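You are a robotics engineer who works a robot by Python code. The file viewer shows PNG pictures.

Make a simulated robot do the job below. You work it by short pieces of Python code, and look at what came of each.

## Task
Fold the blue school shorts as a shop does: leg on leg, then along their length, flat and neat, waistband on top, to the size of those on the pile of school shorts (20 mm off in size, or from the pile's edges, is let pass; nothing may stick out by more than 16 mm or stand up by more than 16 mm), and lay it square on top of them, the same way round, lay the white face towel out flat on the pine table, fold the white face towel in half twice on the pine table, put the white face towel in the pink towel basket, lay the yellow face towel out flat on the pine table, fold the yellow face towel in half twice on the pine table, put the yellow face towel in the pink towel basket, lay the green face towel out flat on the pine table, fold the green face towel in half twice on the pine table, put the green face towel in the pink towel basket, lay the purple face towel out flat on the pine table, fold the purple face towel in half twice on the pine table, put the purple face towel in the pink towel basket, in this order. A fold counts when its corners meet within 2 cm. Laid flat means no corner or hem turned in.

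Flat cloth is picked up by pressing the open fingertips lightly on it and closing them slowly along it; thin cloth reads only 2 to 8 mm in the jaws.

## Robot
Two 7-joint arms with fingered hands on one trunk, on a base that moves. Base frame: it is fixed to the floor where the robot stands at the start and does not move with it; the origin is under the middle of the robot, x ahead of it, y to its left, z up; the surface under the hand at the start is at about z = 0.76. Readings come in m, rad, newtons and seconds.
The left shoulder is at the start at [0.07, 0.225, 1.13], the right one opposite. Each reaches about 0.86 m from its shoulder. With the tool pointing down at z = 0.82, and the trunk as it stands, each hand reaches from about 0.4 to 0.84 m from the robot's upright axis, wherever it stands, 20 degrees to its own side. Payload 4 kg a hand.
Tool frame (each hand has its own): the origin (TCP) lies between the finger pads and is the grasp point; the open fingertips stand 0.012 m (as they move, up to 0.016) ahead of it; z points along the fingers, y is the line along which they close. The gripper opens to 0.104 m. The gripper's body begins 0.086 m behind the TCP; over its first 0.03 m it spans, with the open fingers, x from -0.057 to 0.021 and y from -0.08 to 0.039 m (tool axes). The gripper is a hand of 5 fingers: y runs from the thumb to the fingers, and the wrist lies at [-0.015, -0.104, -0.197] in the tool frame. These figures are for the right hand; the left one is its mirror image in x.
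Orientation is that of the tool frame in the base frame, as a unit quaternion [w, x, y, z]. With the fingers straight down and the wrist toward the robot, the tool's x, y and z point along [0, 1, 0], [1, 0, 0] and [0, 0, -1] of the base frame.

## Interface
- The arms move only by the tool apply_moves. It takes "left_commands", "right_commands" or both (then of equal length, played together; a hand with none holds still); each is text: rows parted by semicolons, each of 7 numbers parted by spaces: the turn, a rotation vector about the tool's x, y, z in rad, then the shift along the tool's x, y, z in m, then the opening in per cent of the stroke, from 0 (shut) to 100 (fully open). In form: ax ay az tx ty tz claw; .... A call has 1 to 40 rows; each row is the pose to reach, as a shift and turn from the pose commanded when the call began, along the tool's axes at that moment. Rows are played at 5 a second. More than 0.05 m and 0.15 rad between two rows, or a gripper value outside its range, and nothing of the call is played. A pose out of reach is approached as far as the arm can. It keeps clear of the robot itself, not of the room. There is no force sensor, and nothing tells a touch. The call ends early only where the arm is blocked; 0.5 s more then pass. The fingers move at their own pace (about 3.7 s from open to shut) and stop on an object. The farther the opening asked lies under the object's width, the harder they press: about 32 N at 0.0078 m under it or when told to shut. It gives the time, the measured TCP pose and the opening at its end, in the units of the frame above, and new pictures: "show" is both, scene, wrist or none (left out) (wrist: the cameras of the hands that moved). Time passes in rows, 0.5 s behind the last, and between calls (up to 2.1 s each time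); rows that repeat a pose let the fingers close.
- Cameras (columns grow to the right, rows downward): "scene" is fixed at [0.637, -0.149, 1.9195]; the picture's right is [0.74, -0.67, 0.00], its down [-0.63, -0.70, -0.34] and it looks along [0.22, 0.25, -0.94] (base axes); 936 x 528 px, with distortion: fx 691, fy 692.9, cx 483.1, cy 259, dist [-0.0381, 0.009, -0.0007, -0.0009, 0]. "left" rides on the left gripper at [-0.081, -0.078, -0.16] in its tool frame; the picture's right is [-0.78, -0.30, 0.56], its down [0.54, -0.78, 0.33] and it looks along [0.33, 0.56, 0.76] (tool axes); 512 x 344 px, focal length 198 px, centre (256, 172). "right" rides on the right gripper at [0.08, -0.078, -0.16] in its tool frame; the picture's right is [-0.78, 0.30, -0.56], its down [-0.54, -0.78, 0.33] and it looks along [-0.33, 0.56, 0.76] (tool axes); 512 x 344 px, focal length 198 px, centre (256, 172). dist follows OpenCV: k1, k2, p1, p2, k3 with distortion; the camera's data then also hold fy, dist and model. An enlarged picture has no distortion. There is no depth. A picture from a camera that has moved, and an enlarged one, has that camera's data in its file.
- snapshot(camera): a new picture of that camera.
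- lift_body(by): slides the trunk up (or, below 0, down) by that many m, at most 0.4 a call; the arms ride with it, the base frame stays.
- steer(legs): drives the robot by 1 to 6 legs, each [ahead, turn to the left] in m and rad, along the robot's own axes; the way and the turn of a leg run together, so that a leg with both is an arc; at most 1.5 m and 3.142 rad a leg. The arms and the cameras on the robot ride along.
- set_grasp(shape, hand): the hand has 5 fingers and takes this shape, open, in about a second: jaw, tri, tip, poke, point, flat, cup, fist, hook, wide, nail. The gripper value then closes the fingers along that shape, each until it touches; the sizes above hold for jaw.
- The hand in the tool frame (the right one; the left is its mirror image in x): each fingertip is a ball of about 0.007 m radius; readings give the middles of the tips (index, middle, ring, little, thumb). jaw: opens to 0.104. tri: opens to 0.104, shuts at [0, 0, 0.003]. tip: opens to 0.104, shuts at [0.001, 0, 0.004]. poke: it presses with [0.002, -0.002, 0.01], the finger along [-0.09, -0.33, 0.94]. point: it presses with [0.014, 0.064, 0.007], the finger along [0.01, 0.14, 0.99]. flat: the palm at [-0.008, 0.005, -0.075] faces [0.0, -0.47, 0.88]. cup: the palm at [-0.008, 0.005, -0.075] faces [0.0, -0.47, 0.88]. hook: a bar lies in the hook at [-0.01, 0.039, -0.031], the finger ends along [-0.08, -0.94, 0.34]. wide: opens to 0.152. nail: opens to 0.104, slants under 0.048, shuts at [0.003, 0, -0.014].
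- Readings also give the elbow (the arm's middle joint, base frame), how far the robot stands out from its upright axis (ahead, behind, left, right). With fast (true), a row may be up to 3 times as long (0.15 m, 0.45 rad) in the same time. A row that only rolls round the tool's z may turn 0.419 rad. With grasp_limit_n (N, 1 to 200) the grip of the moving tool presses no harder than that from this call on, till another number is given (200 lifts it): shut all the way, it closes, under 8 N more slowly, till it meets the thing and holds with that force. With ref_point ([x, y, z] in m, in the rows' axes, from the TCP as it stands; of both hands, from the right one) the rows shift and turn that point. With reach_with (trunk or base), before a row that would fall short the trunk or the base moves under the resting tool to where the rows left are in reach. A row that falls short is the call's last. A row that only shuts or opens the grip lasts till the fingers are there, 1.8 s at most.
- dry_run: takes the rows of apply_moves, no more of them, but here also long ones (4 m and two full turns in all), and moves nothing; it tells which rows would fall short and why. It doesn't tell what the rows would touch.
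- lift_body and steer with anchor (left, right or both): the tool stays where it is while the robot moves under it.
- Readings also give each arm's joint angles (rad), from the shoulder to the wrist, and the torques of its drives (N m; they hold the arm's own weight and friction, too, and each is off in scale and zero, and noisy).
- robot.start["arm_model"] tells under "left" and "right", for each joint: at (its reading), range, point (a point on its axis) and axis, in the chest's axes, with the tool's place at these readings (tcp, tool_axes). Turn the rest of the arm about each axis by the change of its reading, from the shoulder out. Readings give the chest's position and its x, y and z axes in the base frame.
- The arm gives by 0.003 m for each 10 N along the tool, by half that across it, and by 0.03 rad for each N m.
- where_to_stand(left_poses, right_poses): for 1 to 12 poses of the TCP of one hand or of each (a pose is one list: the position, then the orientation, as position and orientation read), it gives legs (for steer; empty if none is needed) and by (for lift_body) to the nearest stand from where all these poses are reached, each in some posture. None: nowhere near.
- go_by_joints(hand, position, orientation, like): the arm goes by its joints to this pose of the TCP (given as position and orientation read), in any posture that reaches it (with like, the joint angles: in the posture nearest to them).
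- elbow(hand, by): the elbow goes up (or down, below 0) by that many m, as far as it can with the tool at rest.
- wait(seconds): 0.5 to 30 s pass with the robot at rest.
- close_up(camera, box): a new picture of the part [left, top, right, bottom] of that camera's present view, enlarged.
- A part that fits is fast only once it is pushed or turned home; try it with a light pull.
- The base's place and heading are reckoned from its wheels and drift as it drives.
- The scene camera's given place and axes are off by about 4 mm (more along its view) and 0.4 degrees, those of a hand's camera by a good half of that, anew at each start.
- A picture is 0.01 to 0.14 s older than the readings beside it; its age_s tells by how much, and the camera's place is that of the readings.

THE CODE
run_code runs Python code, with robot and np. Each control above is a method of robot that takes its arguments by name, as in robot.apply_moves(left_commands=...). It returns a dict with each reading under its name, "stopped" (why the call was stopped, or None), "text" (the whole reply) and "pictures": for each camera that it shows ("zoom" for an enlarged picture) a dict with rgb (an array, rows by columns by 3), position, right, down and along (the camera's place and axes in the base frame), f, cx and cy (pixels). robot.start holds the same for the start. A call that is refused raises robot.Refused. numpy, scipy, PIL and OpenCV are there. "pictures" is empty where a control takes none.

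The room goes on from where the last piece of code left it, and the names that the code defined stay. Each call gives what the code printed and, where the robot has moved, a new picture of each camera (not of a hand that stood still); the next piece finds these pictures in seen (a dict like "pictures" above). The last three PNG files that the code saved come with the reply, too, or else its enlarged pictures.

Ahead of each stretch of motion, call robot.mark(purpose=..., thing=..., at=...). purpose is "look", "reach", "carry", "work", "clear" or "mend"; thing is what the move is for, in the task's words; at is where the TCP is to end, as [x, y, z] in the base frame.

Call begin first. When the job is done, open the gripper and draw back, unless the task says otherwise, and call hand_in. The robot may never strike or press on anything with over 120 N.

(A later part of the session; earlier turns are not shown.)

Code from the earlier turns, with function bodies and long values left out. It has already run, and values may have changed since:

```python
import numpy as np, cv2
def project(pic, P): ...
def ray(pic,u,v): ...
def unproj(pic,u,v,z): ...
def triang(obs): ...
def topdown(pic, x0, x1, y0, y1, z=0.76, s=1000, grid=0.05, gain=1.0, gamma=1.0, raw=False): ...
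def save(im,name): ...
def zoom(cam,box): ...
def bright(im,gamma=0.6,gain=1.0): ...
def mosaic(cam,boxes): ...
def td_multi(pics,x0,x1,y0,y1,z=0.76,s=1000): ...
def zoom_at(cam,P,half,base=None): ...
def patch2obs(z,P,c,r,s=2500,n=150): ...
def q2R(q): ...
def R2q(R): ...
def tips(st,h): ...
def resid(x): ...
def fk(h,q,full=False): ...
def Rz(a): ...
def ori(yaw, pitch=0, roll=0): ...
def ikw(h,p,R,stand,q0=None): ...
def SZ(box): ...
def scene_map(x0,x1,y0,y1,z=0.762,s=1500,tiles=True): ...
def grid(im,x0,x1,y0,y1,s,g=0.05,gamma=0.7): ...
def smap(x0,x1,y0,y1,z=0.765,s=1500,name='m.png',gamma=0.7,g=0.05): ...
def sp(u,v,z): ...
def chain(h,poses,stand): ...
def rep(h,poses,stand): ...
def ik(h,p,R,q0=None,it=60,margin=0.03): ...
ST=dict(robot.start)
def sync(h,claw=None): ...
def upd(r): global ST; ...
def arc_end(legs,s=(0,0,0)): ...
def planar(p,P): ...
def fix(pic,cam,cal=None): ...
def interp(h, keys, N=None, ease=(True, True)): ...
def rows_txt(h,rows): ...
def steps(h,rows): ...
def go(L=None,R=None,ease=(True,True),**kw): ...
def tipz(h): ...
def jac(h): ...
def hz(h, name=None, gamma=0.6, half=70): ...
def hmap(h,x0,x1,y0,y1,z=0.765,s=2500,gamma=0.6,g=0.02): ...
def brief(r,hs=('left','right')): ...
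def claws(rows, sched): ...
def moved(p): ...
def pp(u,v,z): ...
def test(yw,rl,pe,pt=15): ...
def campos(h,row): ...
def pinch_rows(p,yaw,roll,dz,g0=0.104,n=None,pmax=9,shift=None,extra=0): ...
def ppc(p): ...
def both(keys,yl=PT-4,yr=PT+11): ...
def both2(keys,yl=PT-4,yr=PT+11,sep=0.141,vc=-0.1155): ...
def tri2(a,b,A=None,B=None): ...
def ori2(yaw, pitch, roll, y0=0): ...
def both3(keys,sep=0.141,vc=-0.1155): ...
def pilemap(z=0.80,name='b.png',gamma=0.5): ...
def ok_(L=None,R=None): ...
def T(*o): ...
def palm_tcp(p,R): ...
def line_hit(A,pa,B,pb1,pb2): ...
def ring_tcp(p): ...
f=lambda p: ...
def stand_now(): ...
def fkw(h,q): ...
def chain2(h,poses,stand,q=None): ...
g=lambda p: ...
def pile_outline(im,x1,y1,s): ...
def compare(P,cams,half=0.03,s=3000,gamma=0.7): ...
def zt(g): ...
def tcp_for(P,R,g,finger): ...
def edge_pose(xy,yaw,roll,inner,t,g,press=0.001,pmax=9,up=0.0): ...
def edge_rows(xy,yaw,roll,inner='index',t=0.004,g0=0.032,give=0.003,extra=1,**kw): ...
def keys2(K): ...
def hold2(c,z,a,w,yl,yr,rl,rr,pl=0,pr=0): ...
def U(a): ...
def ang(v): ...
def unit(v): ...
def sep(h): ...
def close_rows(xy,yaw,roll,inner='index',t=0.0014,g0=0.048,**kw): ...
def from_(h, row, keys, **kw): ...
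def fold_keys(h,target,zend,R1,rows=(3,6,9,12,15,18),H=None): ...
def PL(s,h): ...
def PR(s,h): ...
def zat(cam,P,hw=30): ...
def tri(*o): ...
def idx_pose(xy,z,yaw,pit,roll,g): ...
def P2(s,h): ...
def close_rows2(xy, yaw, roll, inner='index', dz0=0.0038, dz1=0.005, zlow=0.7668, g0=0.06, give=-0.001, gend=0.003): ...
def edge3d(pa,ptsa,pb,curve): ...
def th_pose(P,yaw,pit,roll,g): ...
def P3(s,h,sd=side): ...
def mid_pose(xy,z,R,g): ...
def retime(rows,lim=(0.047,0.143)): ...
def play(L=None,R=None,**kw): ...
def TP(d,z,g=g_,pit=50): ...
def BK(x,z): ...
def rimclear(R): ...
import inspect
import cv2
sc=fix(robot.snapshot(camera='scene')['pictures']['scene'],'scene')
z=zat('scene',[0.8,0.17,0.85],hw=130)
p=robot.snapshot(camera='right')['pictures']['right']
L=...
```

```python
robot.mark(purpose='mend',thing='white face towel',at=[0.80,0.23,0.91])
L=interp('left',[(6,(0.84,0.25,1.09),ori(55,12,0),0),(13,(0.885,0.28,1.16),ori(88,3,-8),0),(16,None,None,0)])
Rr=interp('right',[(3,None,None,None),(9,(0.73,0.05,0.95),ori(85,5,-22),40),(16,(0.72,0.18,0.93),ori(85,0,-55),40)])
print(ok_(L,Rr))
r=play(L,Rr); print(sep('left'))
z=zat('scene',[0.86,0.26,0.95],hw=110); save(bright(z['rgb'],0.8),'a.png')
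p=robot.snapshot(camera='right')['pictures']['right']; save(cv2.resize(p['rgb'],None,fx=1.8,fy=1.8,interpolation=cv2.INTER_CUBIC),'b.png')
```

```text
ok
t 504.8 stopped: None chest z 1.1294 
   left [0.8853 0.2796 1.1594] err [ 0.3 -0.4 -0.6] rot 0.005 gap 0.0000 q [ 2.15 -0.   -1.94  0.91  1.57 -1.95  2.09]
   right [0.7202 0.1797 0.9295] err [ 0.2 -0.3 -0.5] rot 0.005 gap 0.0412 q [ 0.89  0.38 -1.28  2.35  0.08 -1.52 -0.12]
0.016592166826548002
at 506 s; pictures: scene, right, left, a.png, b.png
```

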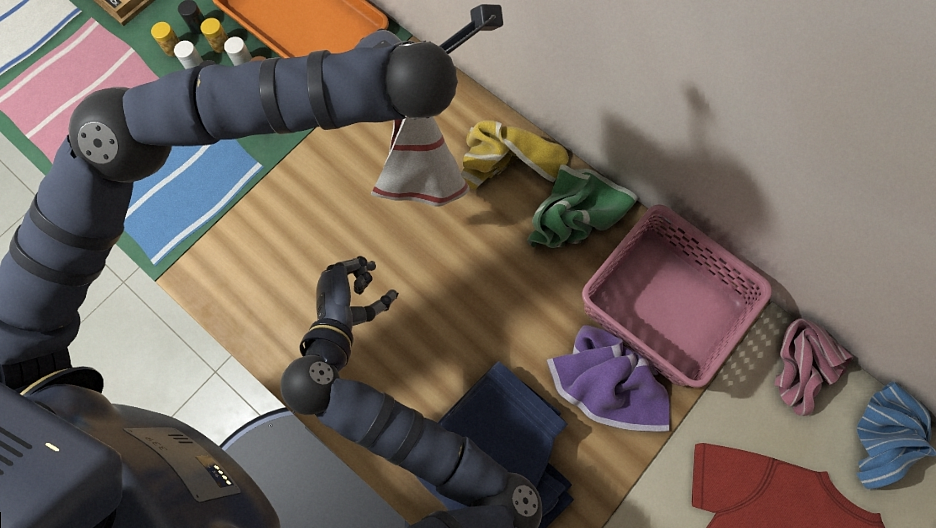

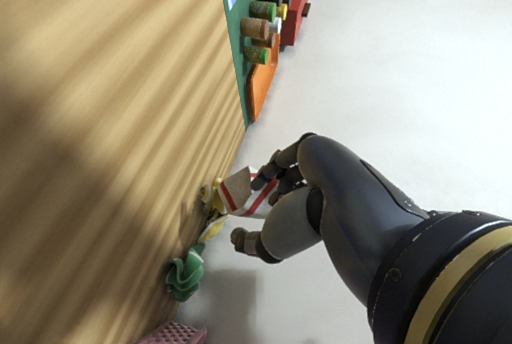

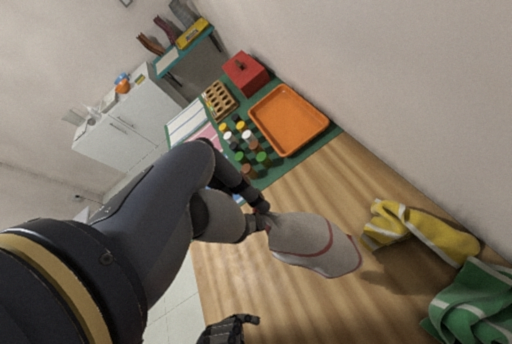

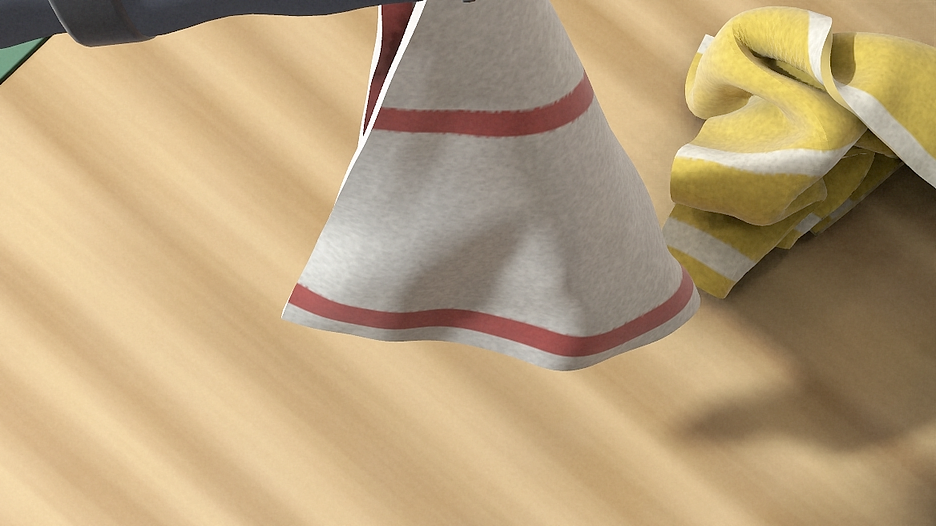

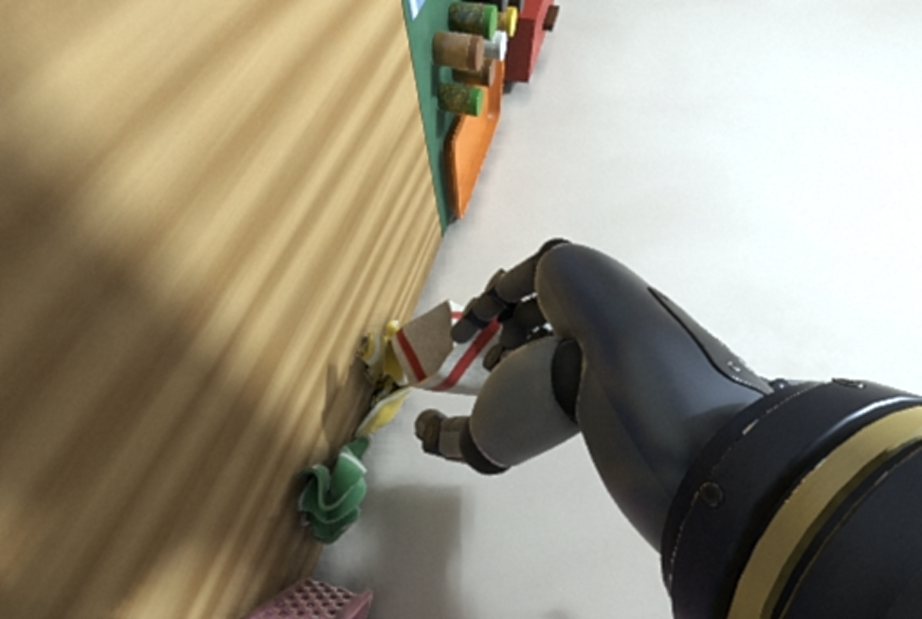

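```python
zs=z
zr=fix(zoom('right',[205,150,305,220]),'right')
def ray(pic,u,v):
    P1=unproj(pic,u,v,0.8); P2=unproj(pic,u,v,1.0); return P1,P2
P1,P2=ray(zs,283,318)
Bp=np.array(ST['left_position'])
im=bright(zr['rgb'],0.7).copy(); im=cv2.resize(im,None,fx=2,fy=2,interpolation=cv2.INTER_CUBIC)
for zz in np.arange(0.86,0.97,0.01):
    P=unproj(zs,283,318,zz); uv=project(zr,np.array([P]))[0]; print(round(zz,3),P.round(4),'dist',np.linalg.norm(P-Bp).round(3),uv.round())
    cv2.circle(im,(int(uv[0]*2),int(uv[1]*2)),3,(0,255,0),-1)
save(im,'a.png')
```

```text
Traceback (most recent call last):
  File "code218", line 4, in ray
    P1=unproj(pic,u,v,0.8); P2=unproj(pic,u,v,1.0); return P1,P2
  File "code218", line 4, in ray
    P1=unproj(pic,u,v,0.8); P2=unproj(pic,u,v,1.0); return P1,P2
  File "code218", line 4, in ray
    P1=unproj(pic,u,v,0.8); P2=unproj(pic,u,v,1.0); return P1,P2
RecursionError: maximum recursion depth exceeded
at 506 s; pictures: 1515_zoom.png
```

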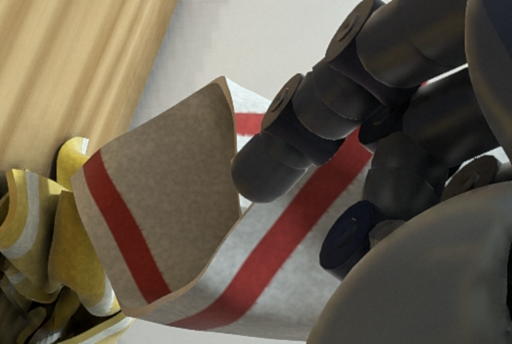

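```python
import dis
users=[n for n,f in list(globals().items()) if callable(f) and hasattr(f,'__code__') and ('ray' in f.__code__.co_names or any(hasattr(c,'co_names') and 'ray' in c.co_names for c in f.__code__.co_consts))]
print(users)
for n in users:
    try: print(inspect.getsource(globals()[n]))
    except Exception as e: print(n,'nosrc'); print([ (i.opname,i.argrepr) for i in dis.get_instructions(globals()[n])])
print([ (i.opname,i.argrepr) for i in dis.get_instructions(project)])
print(zs.keys(), sc.keys(), sc.get('dist'), zs.get('dist'))
```

```text
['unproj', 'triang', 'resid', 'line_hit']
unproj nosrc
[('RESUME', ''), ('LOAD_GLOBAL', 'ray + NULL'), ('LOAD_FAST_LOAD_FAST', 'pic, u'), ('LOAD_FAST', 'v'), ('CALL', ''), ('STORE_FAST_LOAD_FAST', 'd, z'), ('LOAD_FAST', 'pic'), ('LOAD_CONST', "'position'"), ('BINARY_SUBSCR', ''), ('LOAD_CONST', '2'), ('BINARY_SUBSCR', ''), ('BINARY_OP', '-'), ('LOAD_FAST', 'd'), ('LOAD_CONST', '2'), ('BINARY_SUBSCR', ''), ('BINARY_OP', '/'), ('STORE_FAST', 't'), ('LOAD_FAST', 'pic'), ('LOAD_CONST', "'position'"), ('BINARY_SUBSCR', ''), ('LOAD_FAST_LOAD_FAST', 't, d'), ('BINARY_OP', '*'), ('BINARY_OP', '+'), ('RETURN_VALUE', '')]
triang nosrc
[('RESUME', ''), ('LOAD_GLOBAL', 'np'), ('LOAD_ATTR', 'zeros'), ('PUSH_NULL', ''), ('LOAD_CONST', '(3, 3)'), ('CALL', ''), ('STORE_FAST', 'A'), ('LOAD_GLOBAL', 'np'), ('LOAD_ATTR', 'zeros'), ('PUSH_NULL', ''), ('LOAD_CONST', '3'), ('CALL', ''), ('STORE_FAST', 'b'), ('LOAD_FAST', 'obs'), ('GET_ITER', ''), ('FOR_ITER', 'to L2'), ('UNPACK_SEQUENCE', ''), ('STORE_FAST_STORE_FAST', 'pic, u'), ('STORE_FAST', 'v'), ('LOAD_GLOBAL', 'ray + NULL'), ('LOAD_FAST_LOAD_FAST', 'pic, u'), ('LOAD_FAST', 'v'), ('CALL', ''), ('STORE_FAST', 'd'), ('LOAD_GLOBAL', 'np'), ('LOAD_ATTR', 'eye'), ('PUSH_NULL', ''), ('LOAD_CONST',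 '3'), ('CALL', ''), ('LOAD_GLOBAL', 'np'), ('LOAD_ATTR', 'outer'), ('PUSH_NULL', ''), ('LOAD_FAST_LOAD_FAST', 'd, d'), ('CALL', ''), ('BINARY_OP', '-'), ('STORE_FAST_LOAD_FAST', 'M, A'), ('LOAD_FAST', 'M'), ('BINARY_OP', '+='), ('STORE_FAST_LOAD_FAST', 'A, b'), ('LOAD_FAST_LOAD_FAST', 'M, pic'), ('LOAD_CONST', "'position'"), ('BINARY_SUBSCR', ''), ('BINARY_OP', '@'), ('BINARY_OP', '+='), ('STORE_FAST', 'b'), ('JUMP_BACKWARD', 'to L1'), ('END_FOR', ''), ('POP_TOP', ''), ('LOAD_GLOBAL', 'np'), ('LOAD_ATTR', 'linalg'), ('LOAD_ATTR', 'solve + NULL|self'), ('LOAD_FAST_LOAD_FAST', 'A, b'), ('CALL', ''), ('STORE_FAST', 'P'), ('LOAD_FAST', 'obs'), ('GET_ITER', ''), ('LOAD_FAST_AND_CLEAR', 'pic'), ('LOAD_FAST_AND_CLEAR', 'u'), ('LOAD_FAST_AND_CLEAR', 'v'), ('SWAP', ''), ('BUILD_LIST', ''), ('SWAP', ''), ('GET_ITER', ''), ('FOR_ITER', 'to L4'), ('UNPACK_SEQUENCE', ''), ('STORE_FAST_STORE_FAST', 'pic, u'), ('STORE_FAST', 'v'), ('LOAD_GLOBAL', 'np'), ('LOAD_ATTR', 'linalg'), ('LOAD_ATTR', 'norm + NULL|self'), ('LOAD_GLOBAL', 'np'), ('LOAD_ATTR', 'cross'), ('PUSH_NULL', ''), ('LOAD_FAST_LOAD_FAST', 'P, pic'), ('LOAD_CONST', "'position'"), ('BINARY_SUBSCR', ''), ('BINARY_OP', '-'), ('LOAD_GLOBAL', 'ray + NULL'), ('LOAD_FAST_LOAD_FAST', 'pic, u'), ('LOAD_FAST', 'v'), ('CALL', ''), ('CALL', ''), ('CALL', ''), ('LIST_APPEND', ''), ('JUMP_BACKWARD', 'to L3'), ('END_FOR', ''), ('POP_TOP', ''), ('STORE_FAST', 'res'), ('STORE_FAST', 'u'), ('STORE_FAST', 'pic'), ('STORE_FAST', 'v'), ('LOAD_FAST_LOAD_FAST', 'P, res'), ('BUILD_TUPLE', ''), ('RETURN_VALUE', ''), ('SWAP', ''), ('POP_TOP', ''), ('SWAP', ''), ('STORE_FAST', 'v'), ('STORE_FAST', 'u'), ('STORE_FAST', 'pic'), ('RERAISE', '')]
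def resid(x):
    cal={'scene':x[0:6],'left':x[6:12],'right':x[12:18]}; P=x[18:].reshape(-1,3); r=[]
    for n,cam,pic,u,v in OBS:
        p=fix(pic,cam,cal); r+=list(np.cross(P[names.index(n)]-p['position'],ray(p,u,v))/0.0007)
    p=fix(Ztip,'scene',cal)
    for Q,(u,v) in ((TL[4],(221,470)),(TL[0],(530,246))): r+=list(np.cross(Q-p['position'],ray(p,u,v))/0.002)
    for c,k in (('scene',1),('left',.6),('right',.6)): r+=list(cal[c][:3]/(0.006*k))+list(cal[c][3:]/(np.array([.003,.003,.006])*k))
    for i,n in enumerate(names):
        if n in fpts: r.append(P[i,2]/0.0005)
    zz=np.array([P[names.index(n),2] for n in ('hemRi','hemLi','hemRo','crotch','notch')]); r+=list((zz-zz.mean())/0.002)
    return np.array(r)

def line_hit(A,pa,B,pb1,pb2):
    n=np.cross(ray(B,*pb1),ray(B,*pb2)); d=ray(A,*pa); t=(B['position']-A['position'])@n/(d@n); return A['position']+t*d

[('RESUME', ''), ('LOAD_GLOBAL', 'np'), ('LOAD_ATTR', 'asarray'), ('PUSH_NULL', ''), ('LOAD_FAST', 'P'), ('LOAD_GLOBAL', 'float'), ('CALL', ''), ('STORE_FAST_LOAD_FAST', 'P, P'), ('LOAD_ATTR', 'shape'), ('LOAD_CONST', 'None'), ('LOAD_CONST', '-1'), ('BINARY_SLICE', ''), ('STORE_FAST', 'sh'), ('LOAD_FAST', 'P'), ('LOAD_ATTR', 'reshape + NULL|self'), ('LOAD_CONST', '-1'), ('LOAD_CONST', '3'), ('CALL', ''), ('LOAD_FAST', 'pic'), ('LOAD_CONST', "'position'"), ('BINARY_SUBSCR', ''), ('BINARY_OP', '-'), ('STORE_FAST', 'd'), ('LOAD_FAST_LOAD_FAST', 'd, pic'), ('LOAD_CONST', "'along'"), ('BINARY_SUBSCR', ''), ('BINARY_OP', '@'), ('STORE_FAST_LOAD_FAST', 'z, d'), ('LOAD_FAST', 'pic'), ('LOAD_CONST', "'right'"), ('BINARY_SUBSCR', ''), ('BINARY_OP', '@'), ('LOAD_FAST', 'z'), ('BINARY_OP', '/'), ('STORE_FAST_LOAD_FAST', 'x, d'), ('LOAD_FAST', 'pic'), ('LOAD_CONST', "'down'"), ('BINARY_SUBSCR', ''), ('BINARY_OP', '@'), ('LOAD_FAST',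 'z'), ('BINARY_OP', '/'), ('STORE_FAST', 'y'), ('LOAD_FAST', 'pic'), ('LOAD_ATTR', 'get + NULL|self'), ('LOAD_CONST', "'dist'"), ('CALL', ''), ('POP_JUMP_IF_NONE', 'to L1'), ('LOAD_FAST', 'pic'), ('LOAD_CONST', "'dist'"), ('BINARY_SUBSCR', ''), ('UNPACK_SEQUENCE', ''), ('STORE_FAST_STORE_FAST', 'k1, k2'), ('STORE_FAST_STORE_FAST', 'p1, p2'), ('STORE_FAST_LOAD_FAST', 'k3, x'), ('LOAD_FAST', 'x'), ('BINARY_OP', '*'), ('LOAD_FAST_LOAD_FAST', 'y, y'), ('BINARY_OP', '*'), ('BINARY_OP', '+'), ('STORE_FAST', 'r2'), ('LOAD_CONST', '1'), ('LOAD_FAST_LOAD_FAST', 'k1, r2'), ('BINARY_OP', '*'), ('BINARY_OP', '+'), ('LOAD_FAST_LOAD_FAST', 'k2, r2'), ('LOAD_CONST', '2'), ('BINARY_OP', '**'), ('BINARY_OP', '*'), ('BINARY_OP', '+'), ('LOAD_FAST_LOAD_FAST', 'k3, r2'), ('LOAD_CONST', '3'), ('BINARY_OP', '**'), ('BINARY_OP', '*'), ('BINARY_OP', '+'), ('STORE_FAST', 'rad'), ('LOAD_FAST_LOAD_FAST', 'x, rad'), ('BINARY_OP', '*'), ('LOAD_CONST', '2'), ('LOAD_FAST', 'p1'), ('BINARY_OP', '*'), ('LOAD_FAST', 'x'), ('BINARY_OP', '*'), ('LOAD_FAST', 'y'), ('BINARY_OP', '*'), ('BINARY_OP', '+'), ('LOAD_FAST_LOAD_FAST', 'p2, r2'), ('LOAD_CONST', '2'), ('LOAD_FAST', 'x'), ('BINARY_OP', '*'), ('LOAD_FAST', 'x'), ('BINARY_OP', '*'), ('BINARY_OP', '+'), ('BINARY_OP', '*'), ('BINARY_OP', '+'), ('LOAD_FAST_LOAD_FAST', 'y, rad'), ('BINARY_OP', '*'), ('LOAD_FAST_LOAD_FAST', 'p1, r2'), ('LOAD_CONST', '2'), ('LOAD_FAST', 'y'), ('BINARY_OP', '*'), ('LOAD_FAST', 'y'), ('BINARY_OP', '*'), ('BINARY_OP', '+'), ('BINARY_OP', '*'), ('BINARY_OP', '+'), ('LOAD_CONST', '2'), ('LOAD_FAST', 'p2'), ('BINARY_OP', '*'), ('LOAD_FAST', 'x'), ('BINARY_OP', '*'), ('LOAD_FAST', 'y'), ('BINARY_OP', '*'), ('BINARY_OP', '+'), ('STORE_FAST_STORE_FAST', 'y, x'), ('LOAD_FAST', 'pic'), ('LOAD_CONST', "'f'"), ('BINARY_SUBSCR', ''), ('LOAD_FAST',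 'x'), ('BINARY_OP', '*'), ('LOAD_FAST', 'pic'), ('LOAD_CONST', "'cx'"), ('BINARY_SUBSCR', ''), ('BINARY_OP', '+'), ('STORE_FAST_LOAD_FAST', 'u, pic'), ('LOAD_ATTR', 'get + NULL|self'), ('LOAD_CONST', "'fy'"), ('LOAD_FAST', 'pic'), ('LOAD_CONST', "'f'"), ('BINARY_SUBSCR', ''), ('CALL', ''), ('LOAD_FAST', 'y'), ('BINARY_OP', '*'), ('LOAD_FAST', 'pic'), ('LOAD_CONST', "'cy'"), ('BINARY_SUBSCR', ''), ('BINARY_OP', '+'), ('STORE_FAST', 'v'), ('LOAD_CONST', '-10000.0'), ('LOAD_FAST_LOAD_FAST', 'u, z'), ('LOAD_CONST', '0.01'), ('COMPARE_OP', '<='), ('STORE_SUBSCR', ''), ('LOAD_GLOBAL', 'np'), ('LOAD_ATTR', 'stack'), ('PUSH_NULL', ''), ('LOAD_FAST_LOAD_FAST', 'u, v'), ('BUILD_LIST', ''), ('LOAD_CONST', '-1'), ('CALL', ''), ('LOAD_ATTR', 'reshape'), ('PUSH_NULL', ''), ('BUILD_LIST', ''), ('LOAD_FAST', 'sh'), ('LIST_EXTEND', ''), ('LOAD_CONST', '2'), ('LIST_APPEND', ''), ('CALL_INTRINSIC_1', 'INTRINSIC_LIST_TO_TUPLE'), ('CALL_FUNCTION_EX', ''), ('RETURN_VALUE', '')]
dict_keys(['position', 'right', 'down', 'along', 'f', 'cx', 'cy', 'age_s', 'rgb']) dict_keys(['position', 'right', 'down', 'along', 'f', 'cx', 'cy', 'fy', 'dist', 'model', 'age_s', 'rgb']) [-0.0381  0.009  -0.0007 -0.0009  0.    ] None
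at 506 s; pictures: none, as the robot has not moved
```

```python
def ray(pic,u,v):
    x=(u-pic['cx'])/pic['f']; y=(v-pic['cy'])/pic.get('fy',pic['f'])
    if pic.get('dist') is not None:
        k1,k2,p1,p2,k3=pic['dist']; xd,yd=x,y
        for _ in range(10):
            r2=x*x+y*y; rad=1+k1*r2+k2*r2**2+k3*r2**3
            x,y=(xd-2*p1*x*y-p2*(r2+2*x*x))/rad,(yd-p1*(r2+2*y*y)-2*p2*x*y)/rad
    d=np.array(pic['along'])+x*np.array(pic['right'])+y*np.array(pic['down']); return d/np.linalg.norm(d)
print(project(sc,np.array([unproj(sc,100,80,0.8)])),project(zr,np.array([unproj(zr,100,80,0.8)])))
Bp=np.array(ST['left_position'])
im=bright(zr['rgb'],0.7).copy(); im=cv2.resize(im,None,fx=2,fy=2,interpolation=cv2.INTER_CUBIC)
for zz in np.arange(0.86,0.97,0.01):
    P=unproj(zs,283,318,zz); uv=project(zr,np.array([P]))[0]; print(round(zz,3),P.round(4),'dist',np.linalg.norm(P-Bp).round(3),uv.round())
    cv2.circle(im,(int(uv[0]*2),int(uv[1]*2)),3,(0,255,0),-1)
save(im,'a.png')
```

```text
[[100.  80.]] [[100.  80.]]
0.86 [0.8106 0.3315 0.86  ] dist 0.313 [197. -59.]
0.87 [0.8089 0.3269 0.87  ] dist 0.303 [218. -46.]
0.88 [0.8072 0.3222 0.88  ] dist 0.293 [240. -33.]
0.89 [0.8055 0.3176 0.89  ] dist 0.284 [263. -20.]
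0.9 [0.8038 0.313  0.9   ] dist 0.274 [287.  -6.]
0.91 [0.8021 0.3084 0.91  ] dist 0.264 [312.   8.]
0.92 [0.8004 0.3038 0.92  ] dist 0.255 [337.  23.]
0.93 [0.7987 0.2992 0.93  ] dist 0.246 [363.  38.]
0.94 [0.797  0.2946 0.94  ] dist 0.237 [390.  54.]
0.95 [0.7953 0.29   0.95  ] dist 0.228 [418.  70.]
0.96 [0.7936 0.2854 0.96  ] dist 0.22 [447.  87.]
at 506 s; pictures: a.png
```

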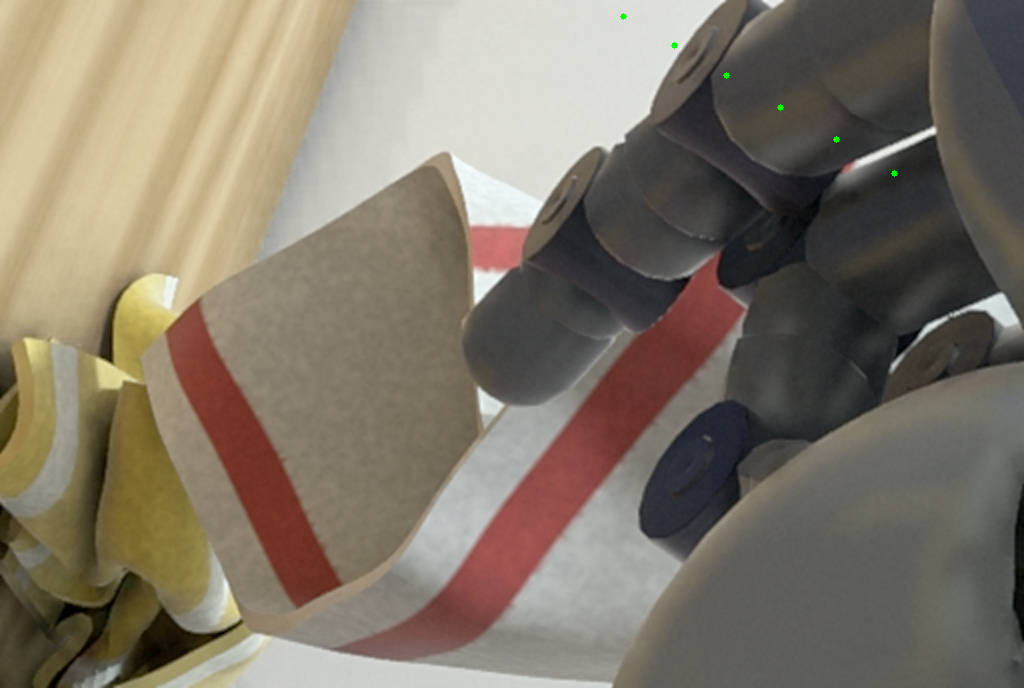

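```python
im=bright(zr['rgb'],0.7).copy(); im=cv2.resize(im,None,fx=2,fy=2,interpolation=cv2.INTER_CUBIC)
for (u,v),col in (((335,332),(0,255,0)),((385,341),(255,255,0)),((450,340),(0,255,255)),((500,355),(255,0,255)),((565,370),(255,128,0))):
    for zz in np.arange(0.82,0.96,0.01):
        P=unproj(zs,u,v,zz); uv=project(zr,np.array([P]))[0]
        cv2.circle(im,(int(uv[0]*2),int(uv[1]*2)),3,col,-1); cv2.putText(im,'%d'%round(zz*100),(int(uv[0]*2)+3,int(uv[1]*2)-3),0,0.4,col,1)
save(im,'a.png')
for (u,v) in ((335,332),(385,341),(450,340),(500,355),(565,370)):
    print([unproj(zs,u,v,zz).round(3).tolist() for zz in (0.86,0.9,0.94)])
```

```text
[[0.822, 0.313, 0.86], [0.815, 0.295, 0.9], [0.808, 0.277, 0.94]]
[[0.834, 0.297, 0.86], [0.827, 0.279, 0.9], [0.819, 0.262, 0.94]]
[[0.854, 0.28, 0.86], [0.845, 0.263, 0.9], [0.837, 0.247, 0.94]]
[[0.864, 0.261, 0.86], [0.856, 0.245, 0.9], [0.847, 0.23, 0.94]]
[[0.879, 0.239, 0.86], [0.87, 0.224, 0.9], [0.86, 0.209, 0.94]]
at 506 s; pictures: a.png
```

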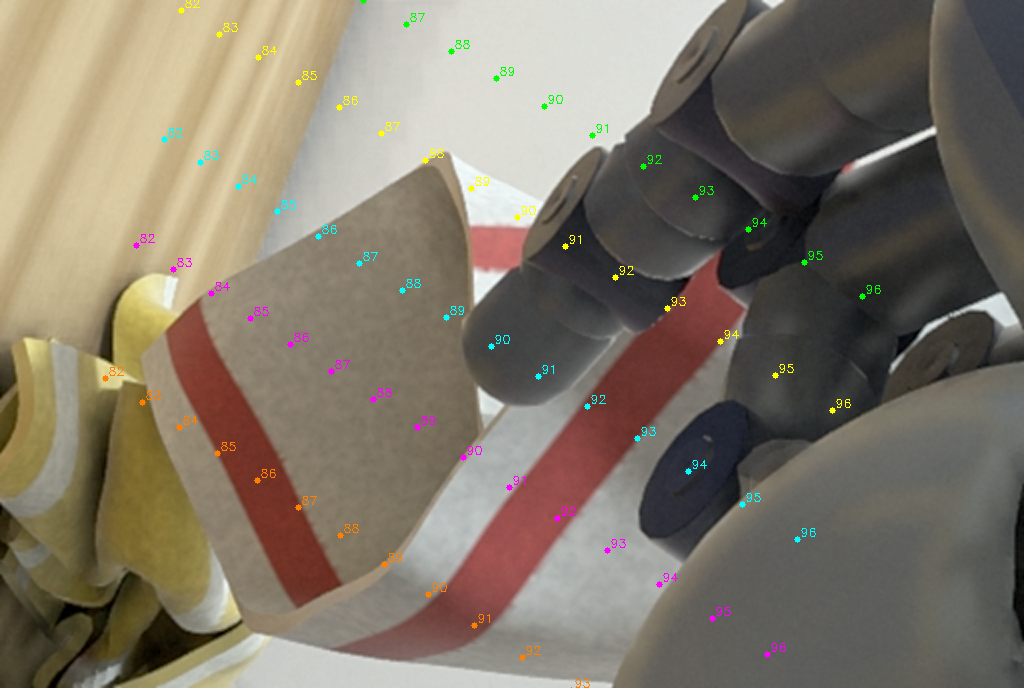

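```python
Rg=ori(70,0,-60); Pg=np.array([0.816,0.280,0.952]); tg=Pg-Rg@np.array([0,0,0.004])
pre=tg-Rg[:,2]*0.045
Rr=interp('right',[(5,(0.745,0.26,0.965),ori(77,0,-58),40),(9,pre,Rg,40)])
print(ok_(None,Rr+from_('right',Rr[-1],[(4,tg,Rg,40)])))
robot.mark(purpose='mend',thing='white face towel',at=list(tg))
r=play(None,Rr)
zs=zat('scene',[0.81,0.28,0.95],hw=60); save(bright(zs['rgb'],0.8),'a.png')
zr=fix(zoom('right',[195,150,315,240]),'right'); save(cv2.resize(bright(zr['rgb'],0.7),None,fx=2,fy=2,interpolation=cv2.INTER_CUBIC),'b.png')
```

```text
ok
t 508.4 stopped: None chest z 1.1294 
   right [0.7763 0.2946 0.9763] err [ 0.2  0.1 -0.2] rot 0.005 gap 0.0410 q [ 1.14 -0.07 -1.35  1.8   0.01 -1.69  0.03]
at 509 s; pictures: scene, right, a.png, b.png
```

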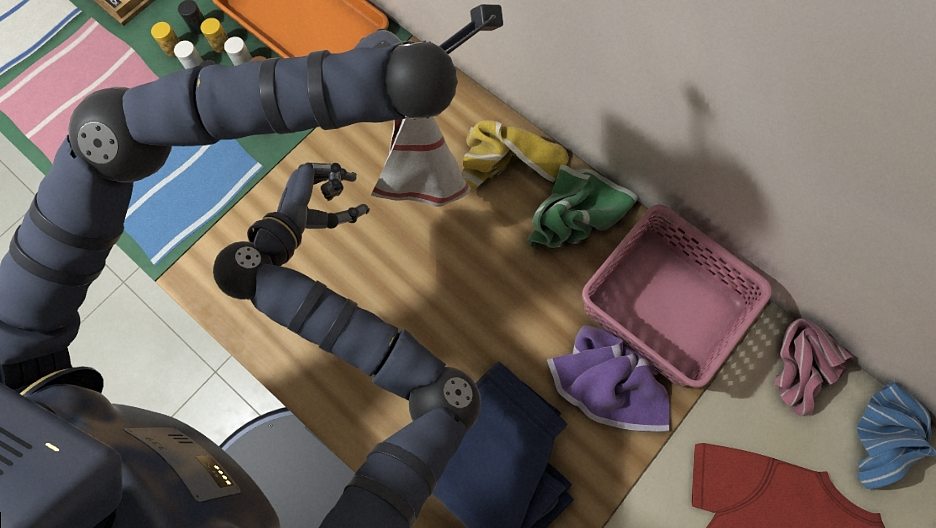

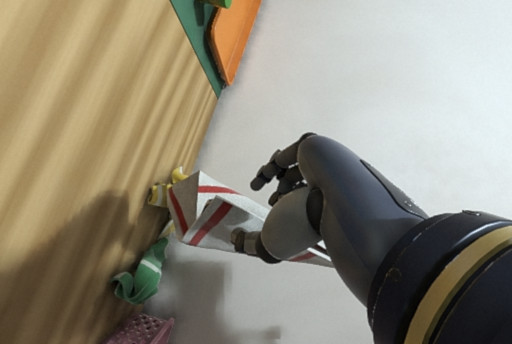

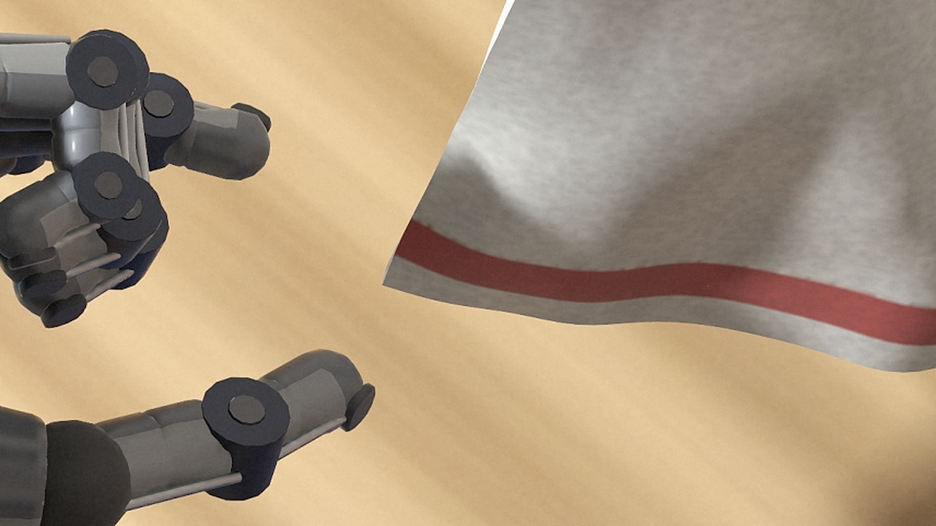

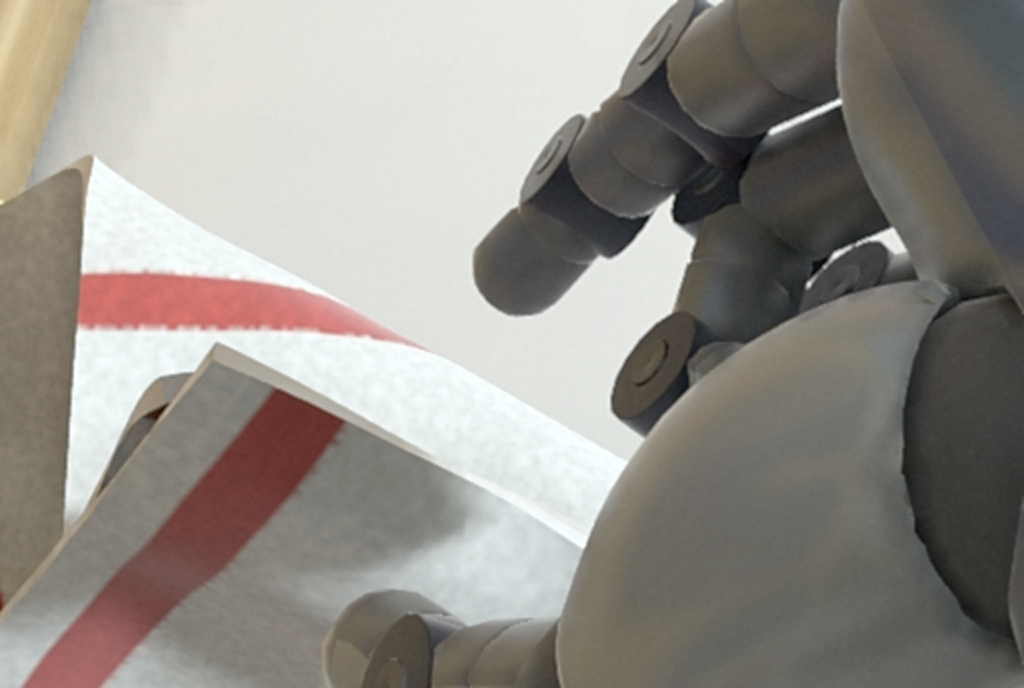

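```python
Cc,res=tri((zs,384,285),(zr,214/2,358/2)); S1,r1=tri((zs,413,221),(zr,342/2,422/2)); print(Cc,res,S1,r1)
E=line_hit(zs,(500,308),zr,(214/2,358/2),(100/2,495/2)); print(E)
e1=unit(np.r_[E-Cc]); e2=(S1-Cc)/np.linalg.norm(S1-Cc); print(e1,e2)
```

```text
[0.7974 0.2954 0.934 ] 0.0005447722923673238 [0.8071 0.2933 0.9533] 0.0007758086080228624
[0.8133 0.2808 0.9245]
[ 0.6715 -0.6204 -0.4052] [ 0.4469 -0.1007  0.8889]
at 509 s; pictures: none, as the robot has not moved
```

```python
Pg=Cc+0.0175*(e1+e2); Rg=ori(66,0,-62); tg=Pg-Rg@np.array([0,0,0.004]); print(Pg)
Rr=interp('right',[(5,tg,Rg,40)]); Rr+= [(tg,Rg,0)]*2
print(ok_(None,Rr))
r=play(None,Rr); print(sep('right'),sep('left'))
zs=zat('scene',[0.81,0.28,0.95],hw=60); save(bright(zs['rgb'],0.8),'a.png')
zr=fix(zoom('right',[195,150,315,240]),'right'); save(cv2.resize(bright(zr['rgb'],0.7),None,fx=2,fy=2,interpolation=cv2.INTER_CUBIC),'b.png')
```

```text
[0.817  0.2828 0.9425]
ok
t 511.6 stopped: None chest z 1.1291 
   right [0.8138 0.2843 0.944 ] err [ 0.1  0.  -0.4] rot 0.003 gap 0.0000 q [ 1.22 -0.02 -1.49  1.7   0.04 -1.61  0.18]
0.01810248601711931 0.016592166826548002
at 513 s; pictures: scene, right, a.png, b.png
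```

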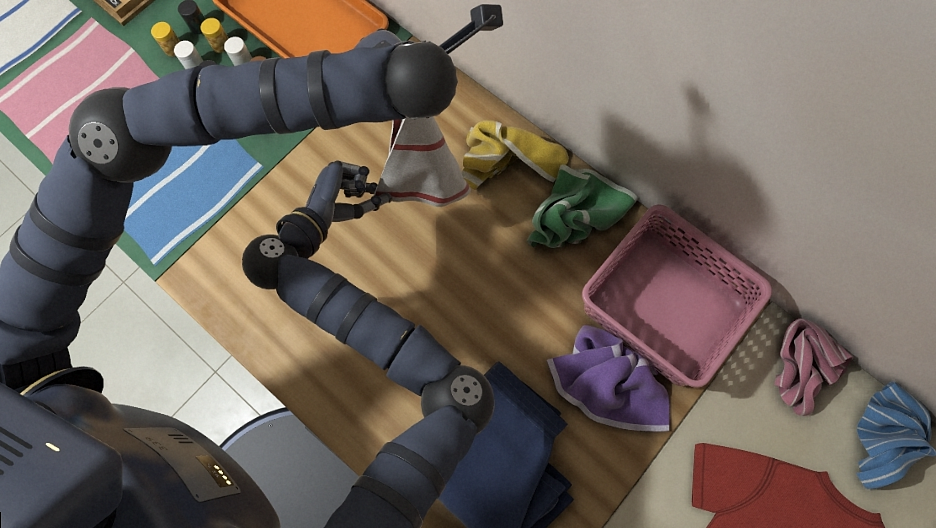

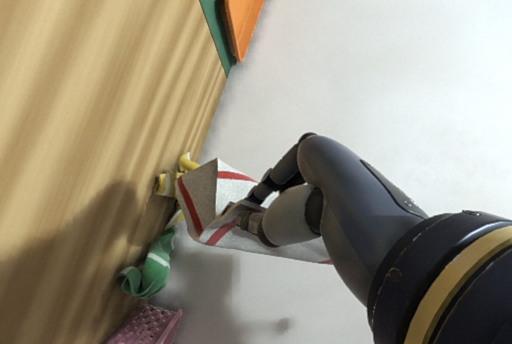

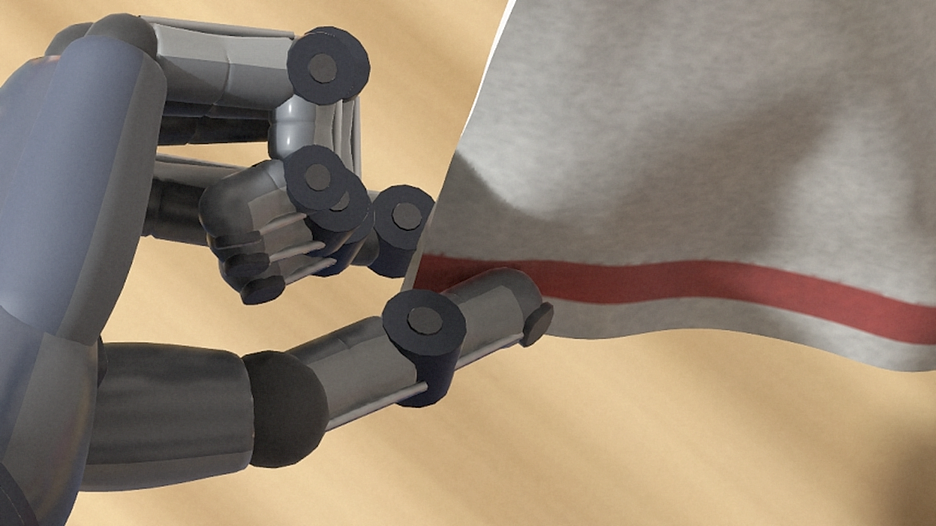

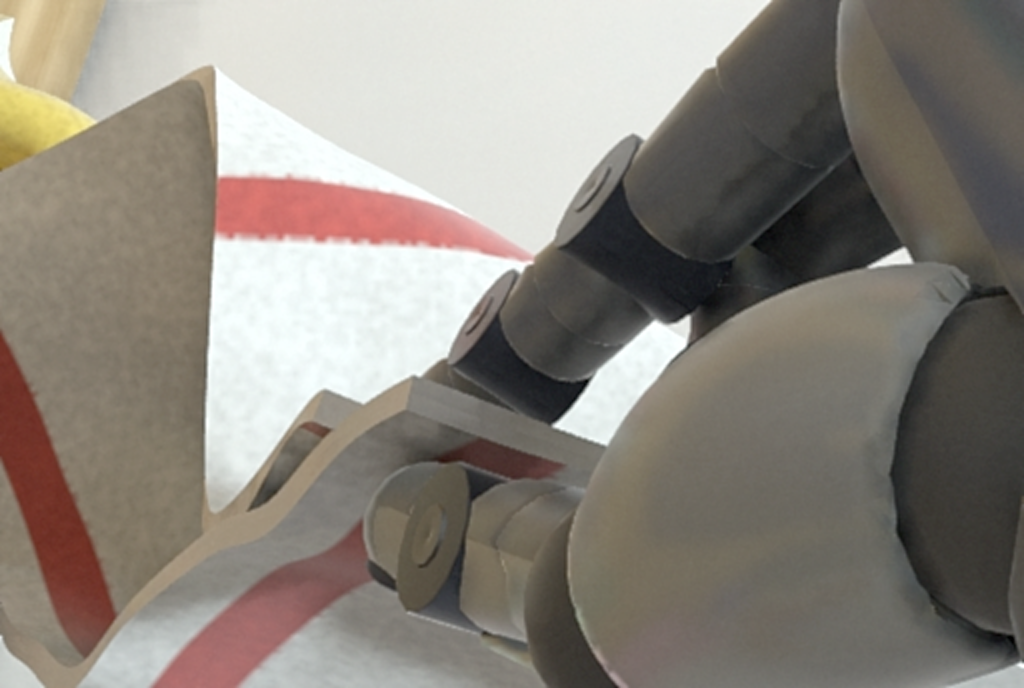

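```python
robot.mark(purpose='mend',thing='white face towel',at=[0.885,0.245,1.05])
L=interp('left',[(6,(0.885,0.325,1.13),ori(66,0,-4),0),(13,(0.885,0.352,1.05),ori(38,0,0),0)])
Rr=interp('right',[(6,(0.83,0.19,0.975),ori(75,8,-45),0),(13,(0.885,0.14,1.05),ori(85,12,-25),0)])
print([round(float(np.linalg.norm(a[0]-b[0])),3) for a,b in zip(L,Rr)])
L2=from_('left',L[-1],[(3,(0.905,0.352,1.012),None,0),(7,(0.855,0.352,0.984),None,0),(11,(0.795,0.352,0.938),None,0),(15,(0.715,0.352,0.865),None,0),(19,(0.66,0.352,0.82),None,0)])
R2=from_('right',Rr[-1],[(3,(0.905,0.14,1.012),None,0),(7,(0.855,0.14,0.984),None,0),(11,(0.795,0.14,0.938),None,0),(15,(0.715,0.14,0.865),None,0),(19,(0.66,0.14,0.82),None,0)])
k=ok_(L+L2,Rr+R2); print(k)
if k=='ok':
    r=play(L,Rr); print(sep('right'),sep('left'))
    zs=zat('scene',[0.885,0.25,0.93],hw=110); save(bright(zs['rgb'],0.8),'a.png')
```

```text
[0.224, 0.219, 0.213, 0.211, 0.212, 0.213, 0.209, 0.203, 0.199, 0.2, 0.205, 0.21, 0.212]
ok
t 516.4 stopped: None chest z 1.1282 
   left [0.885  0.3515 1.0497] err [ 0.  -0.5 -0.3] rot 0.006 gap 0.0000 q [ 2.07  0.48 -1.95  1.49  1.38 -1.41  1.5 ]
   right [0.8854 0.1401 1.0497] err [ 0.4  0.1 -0.3] rot 0.002 gap 0.0000 q [ 1.36  0.6  -1.01  1.68  1.4  -1.09 -0.53]
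0.017355978796944876 0.01705608395851756
at 517 s; pictures: scene, right, left, a.png
```

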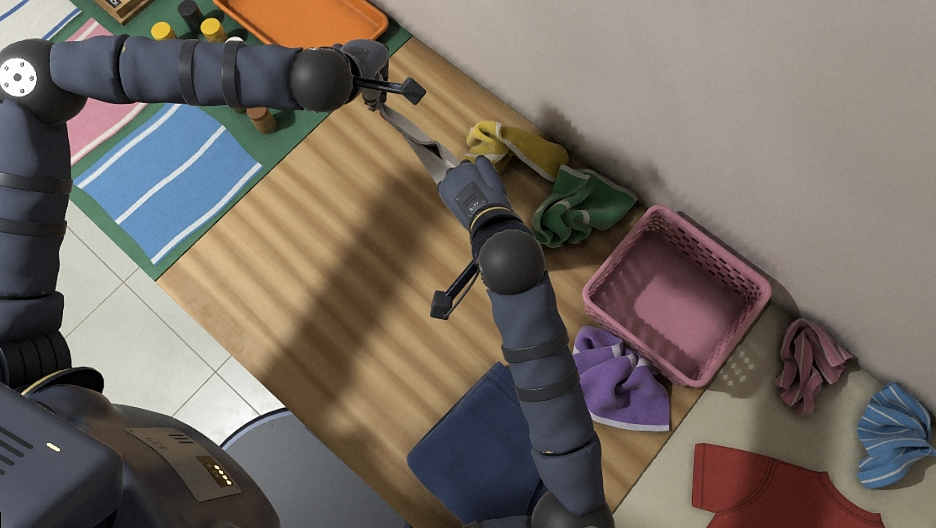

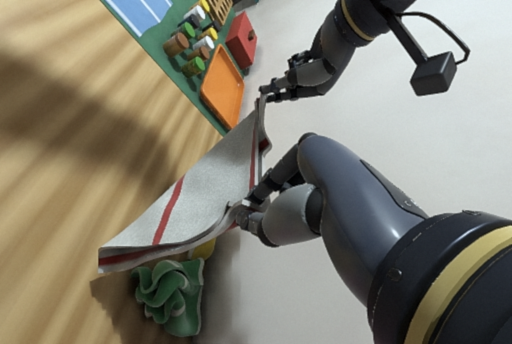

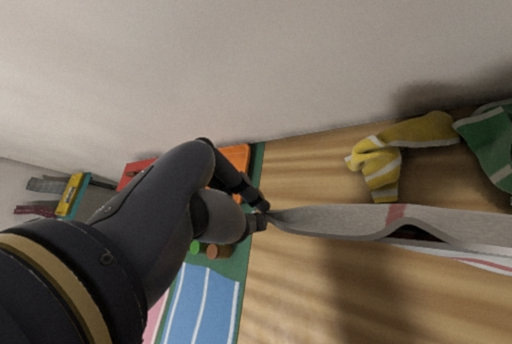

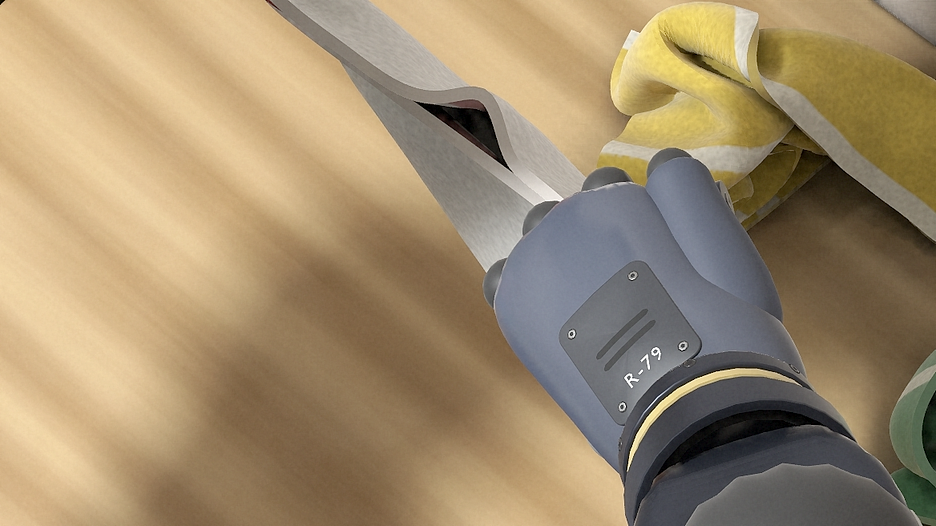

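```python
zr=fix(zoom('right',[205,170,285,240]),'right'); save(cv2.resize(bright(zr['rgb'],0.7),None,fx=2,fy=2,interpolation=cv2.INTER_CUBIC),'a.png')
zr2=fix(zoom('right',[80,70,330,290]),'right'); save(cv2.resize(bright(zr2['rgb'],0.7),None,fx=2,fy=2,interpolation=cv2.INTER_CUBIC),'b.png')
zl=fix(zoom('left',[230,170,330,250]),'left'); save(cv2.resize(bright(zl['rgb'],0.6),None,fx=2,fy=2,interpolation=cv2.INTER_CUBIC),'c.png')
```

```text
at 521 s; pictures: a.png, b.png, c.png
```

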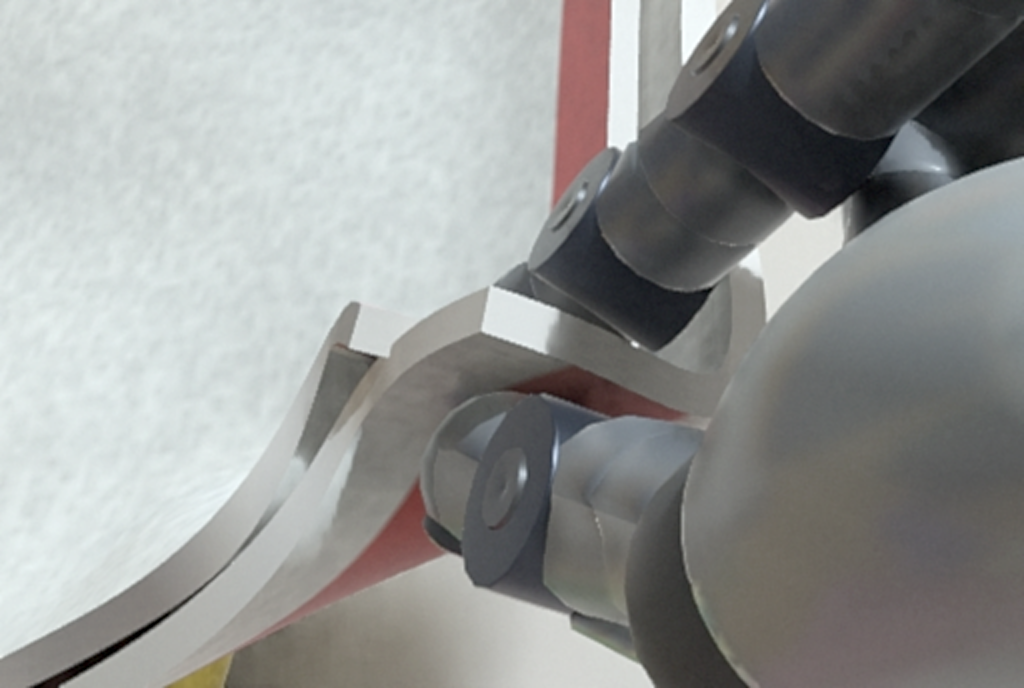

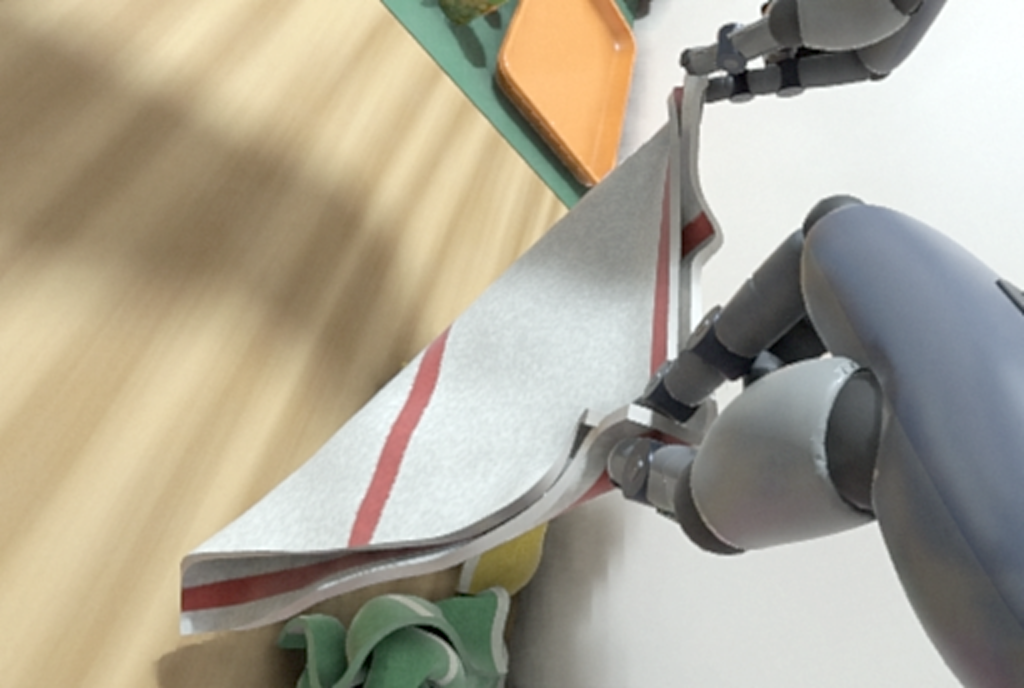

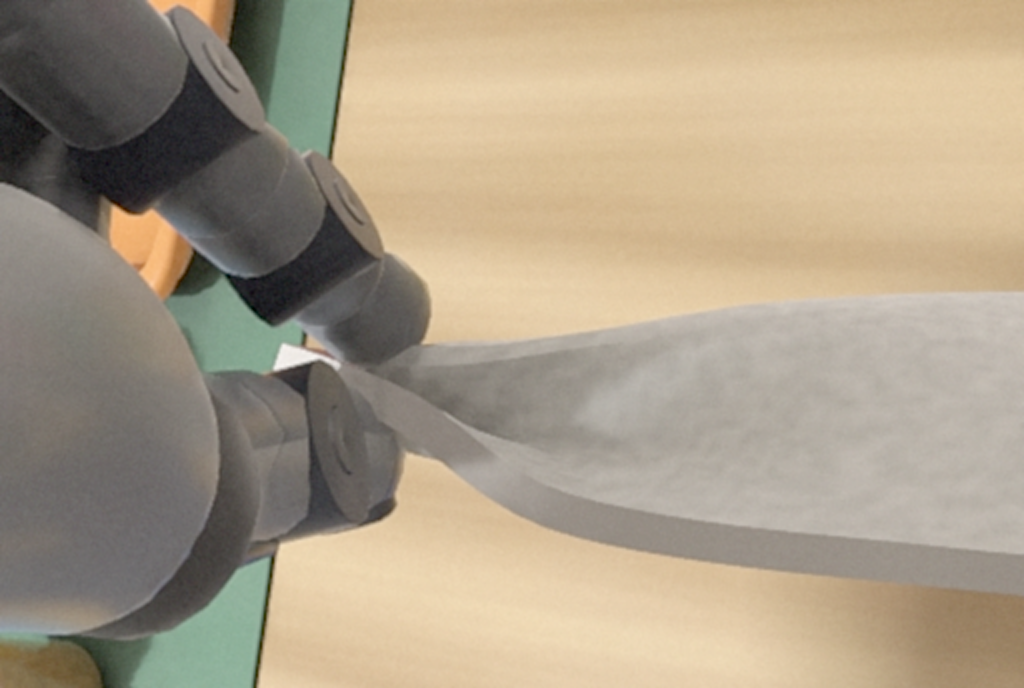

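```python
robot.mark(purpose='mend',thing='white face towel',at=[0.885,0.12,1.05])
Rr=interp('right',[(2,None,None,0),(6,(0.885,0.128,1.05),ori(90,12,-25),0)])
r=play(None,Rr,grasp_limit_n=2); print(sep('right'),sep('left'))
zr=fix(zoom('right',[205,170,285,240]),'right'); zr2=fix(zoom('right',[80,70,330,290]),'right'); zl=fix(zoom('left',[230,170,330,250]),'left'); zs=zat('scene',[0.885,0.25,1.03],hw=70)
save(np.vstack([np.hstack([bright(zr['rgb'],0.7),bright(zr2['rgb'],0.7)]),np.hstack([bright(zl['rgb'],0.6),cv2.resize(zs['rgb'],(512,344))])]),'a.png')
```

```text
t 523.2 stopped: None chest z 1.1282 
   right [0.8855 0.1281 1.0498] err [ 0.5  0.1 -0.2] rot 0.004 gap 0.0000 q [ 1.34  0.62 -0.98  1.65  1.51 -1.11 -0.68]
0.01728901385273319 0.017658992043715294
at 525 s; pictures: scene, right, a.png
```

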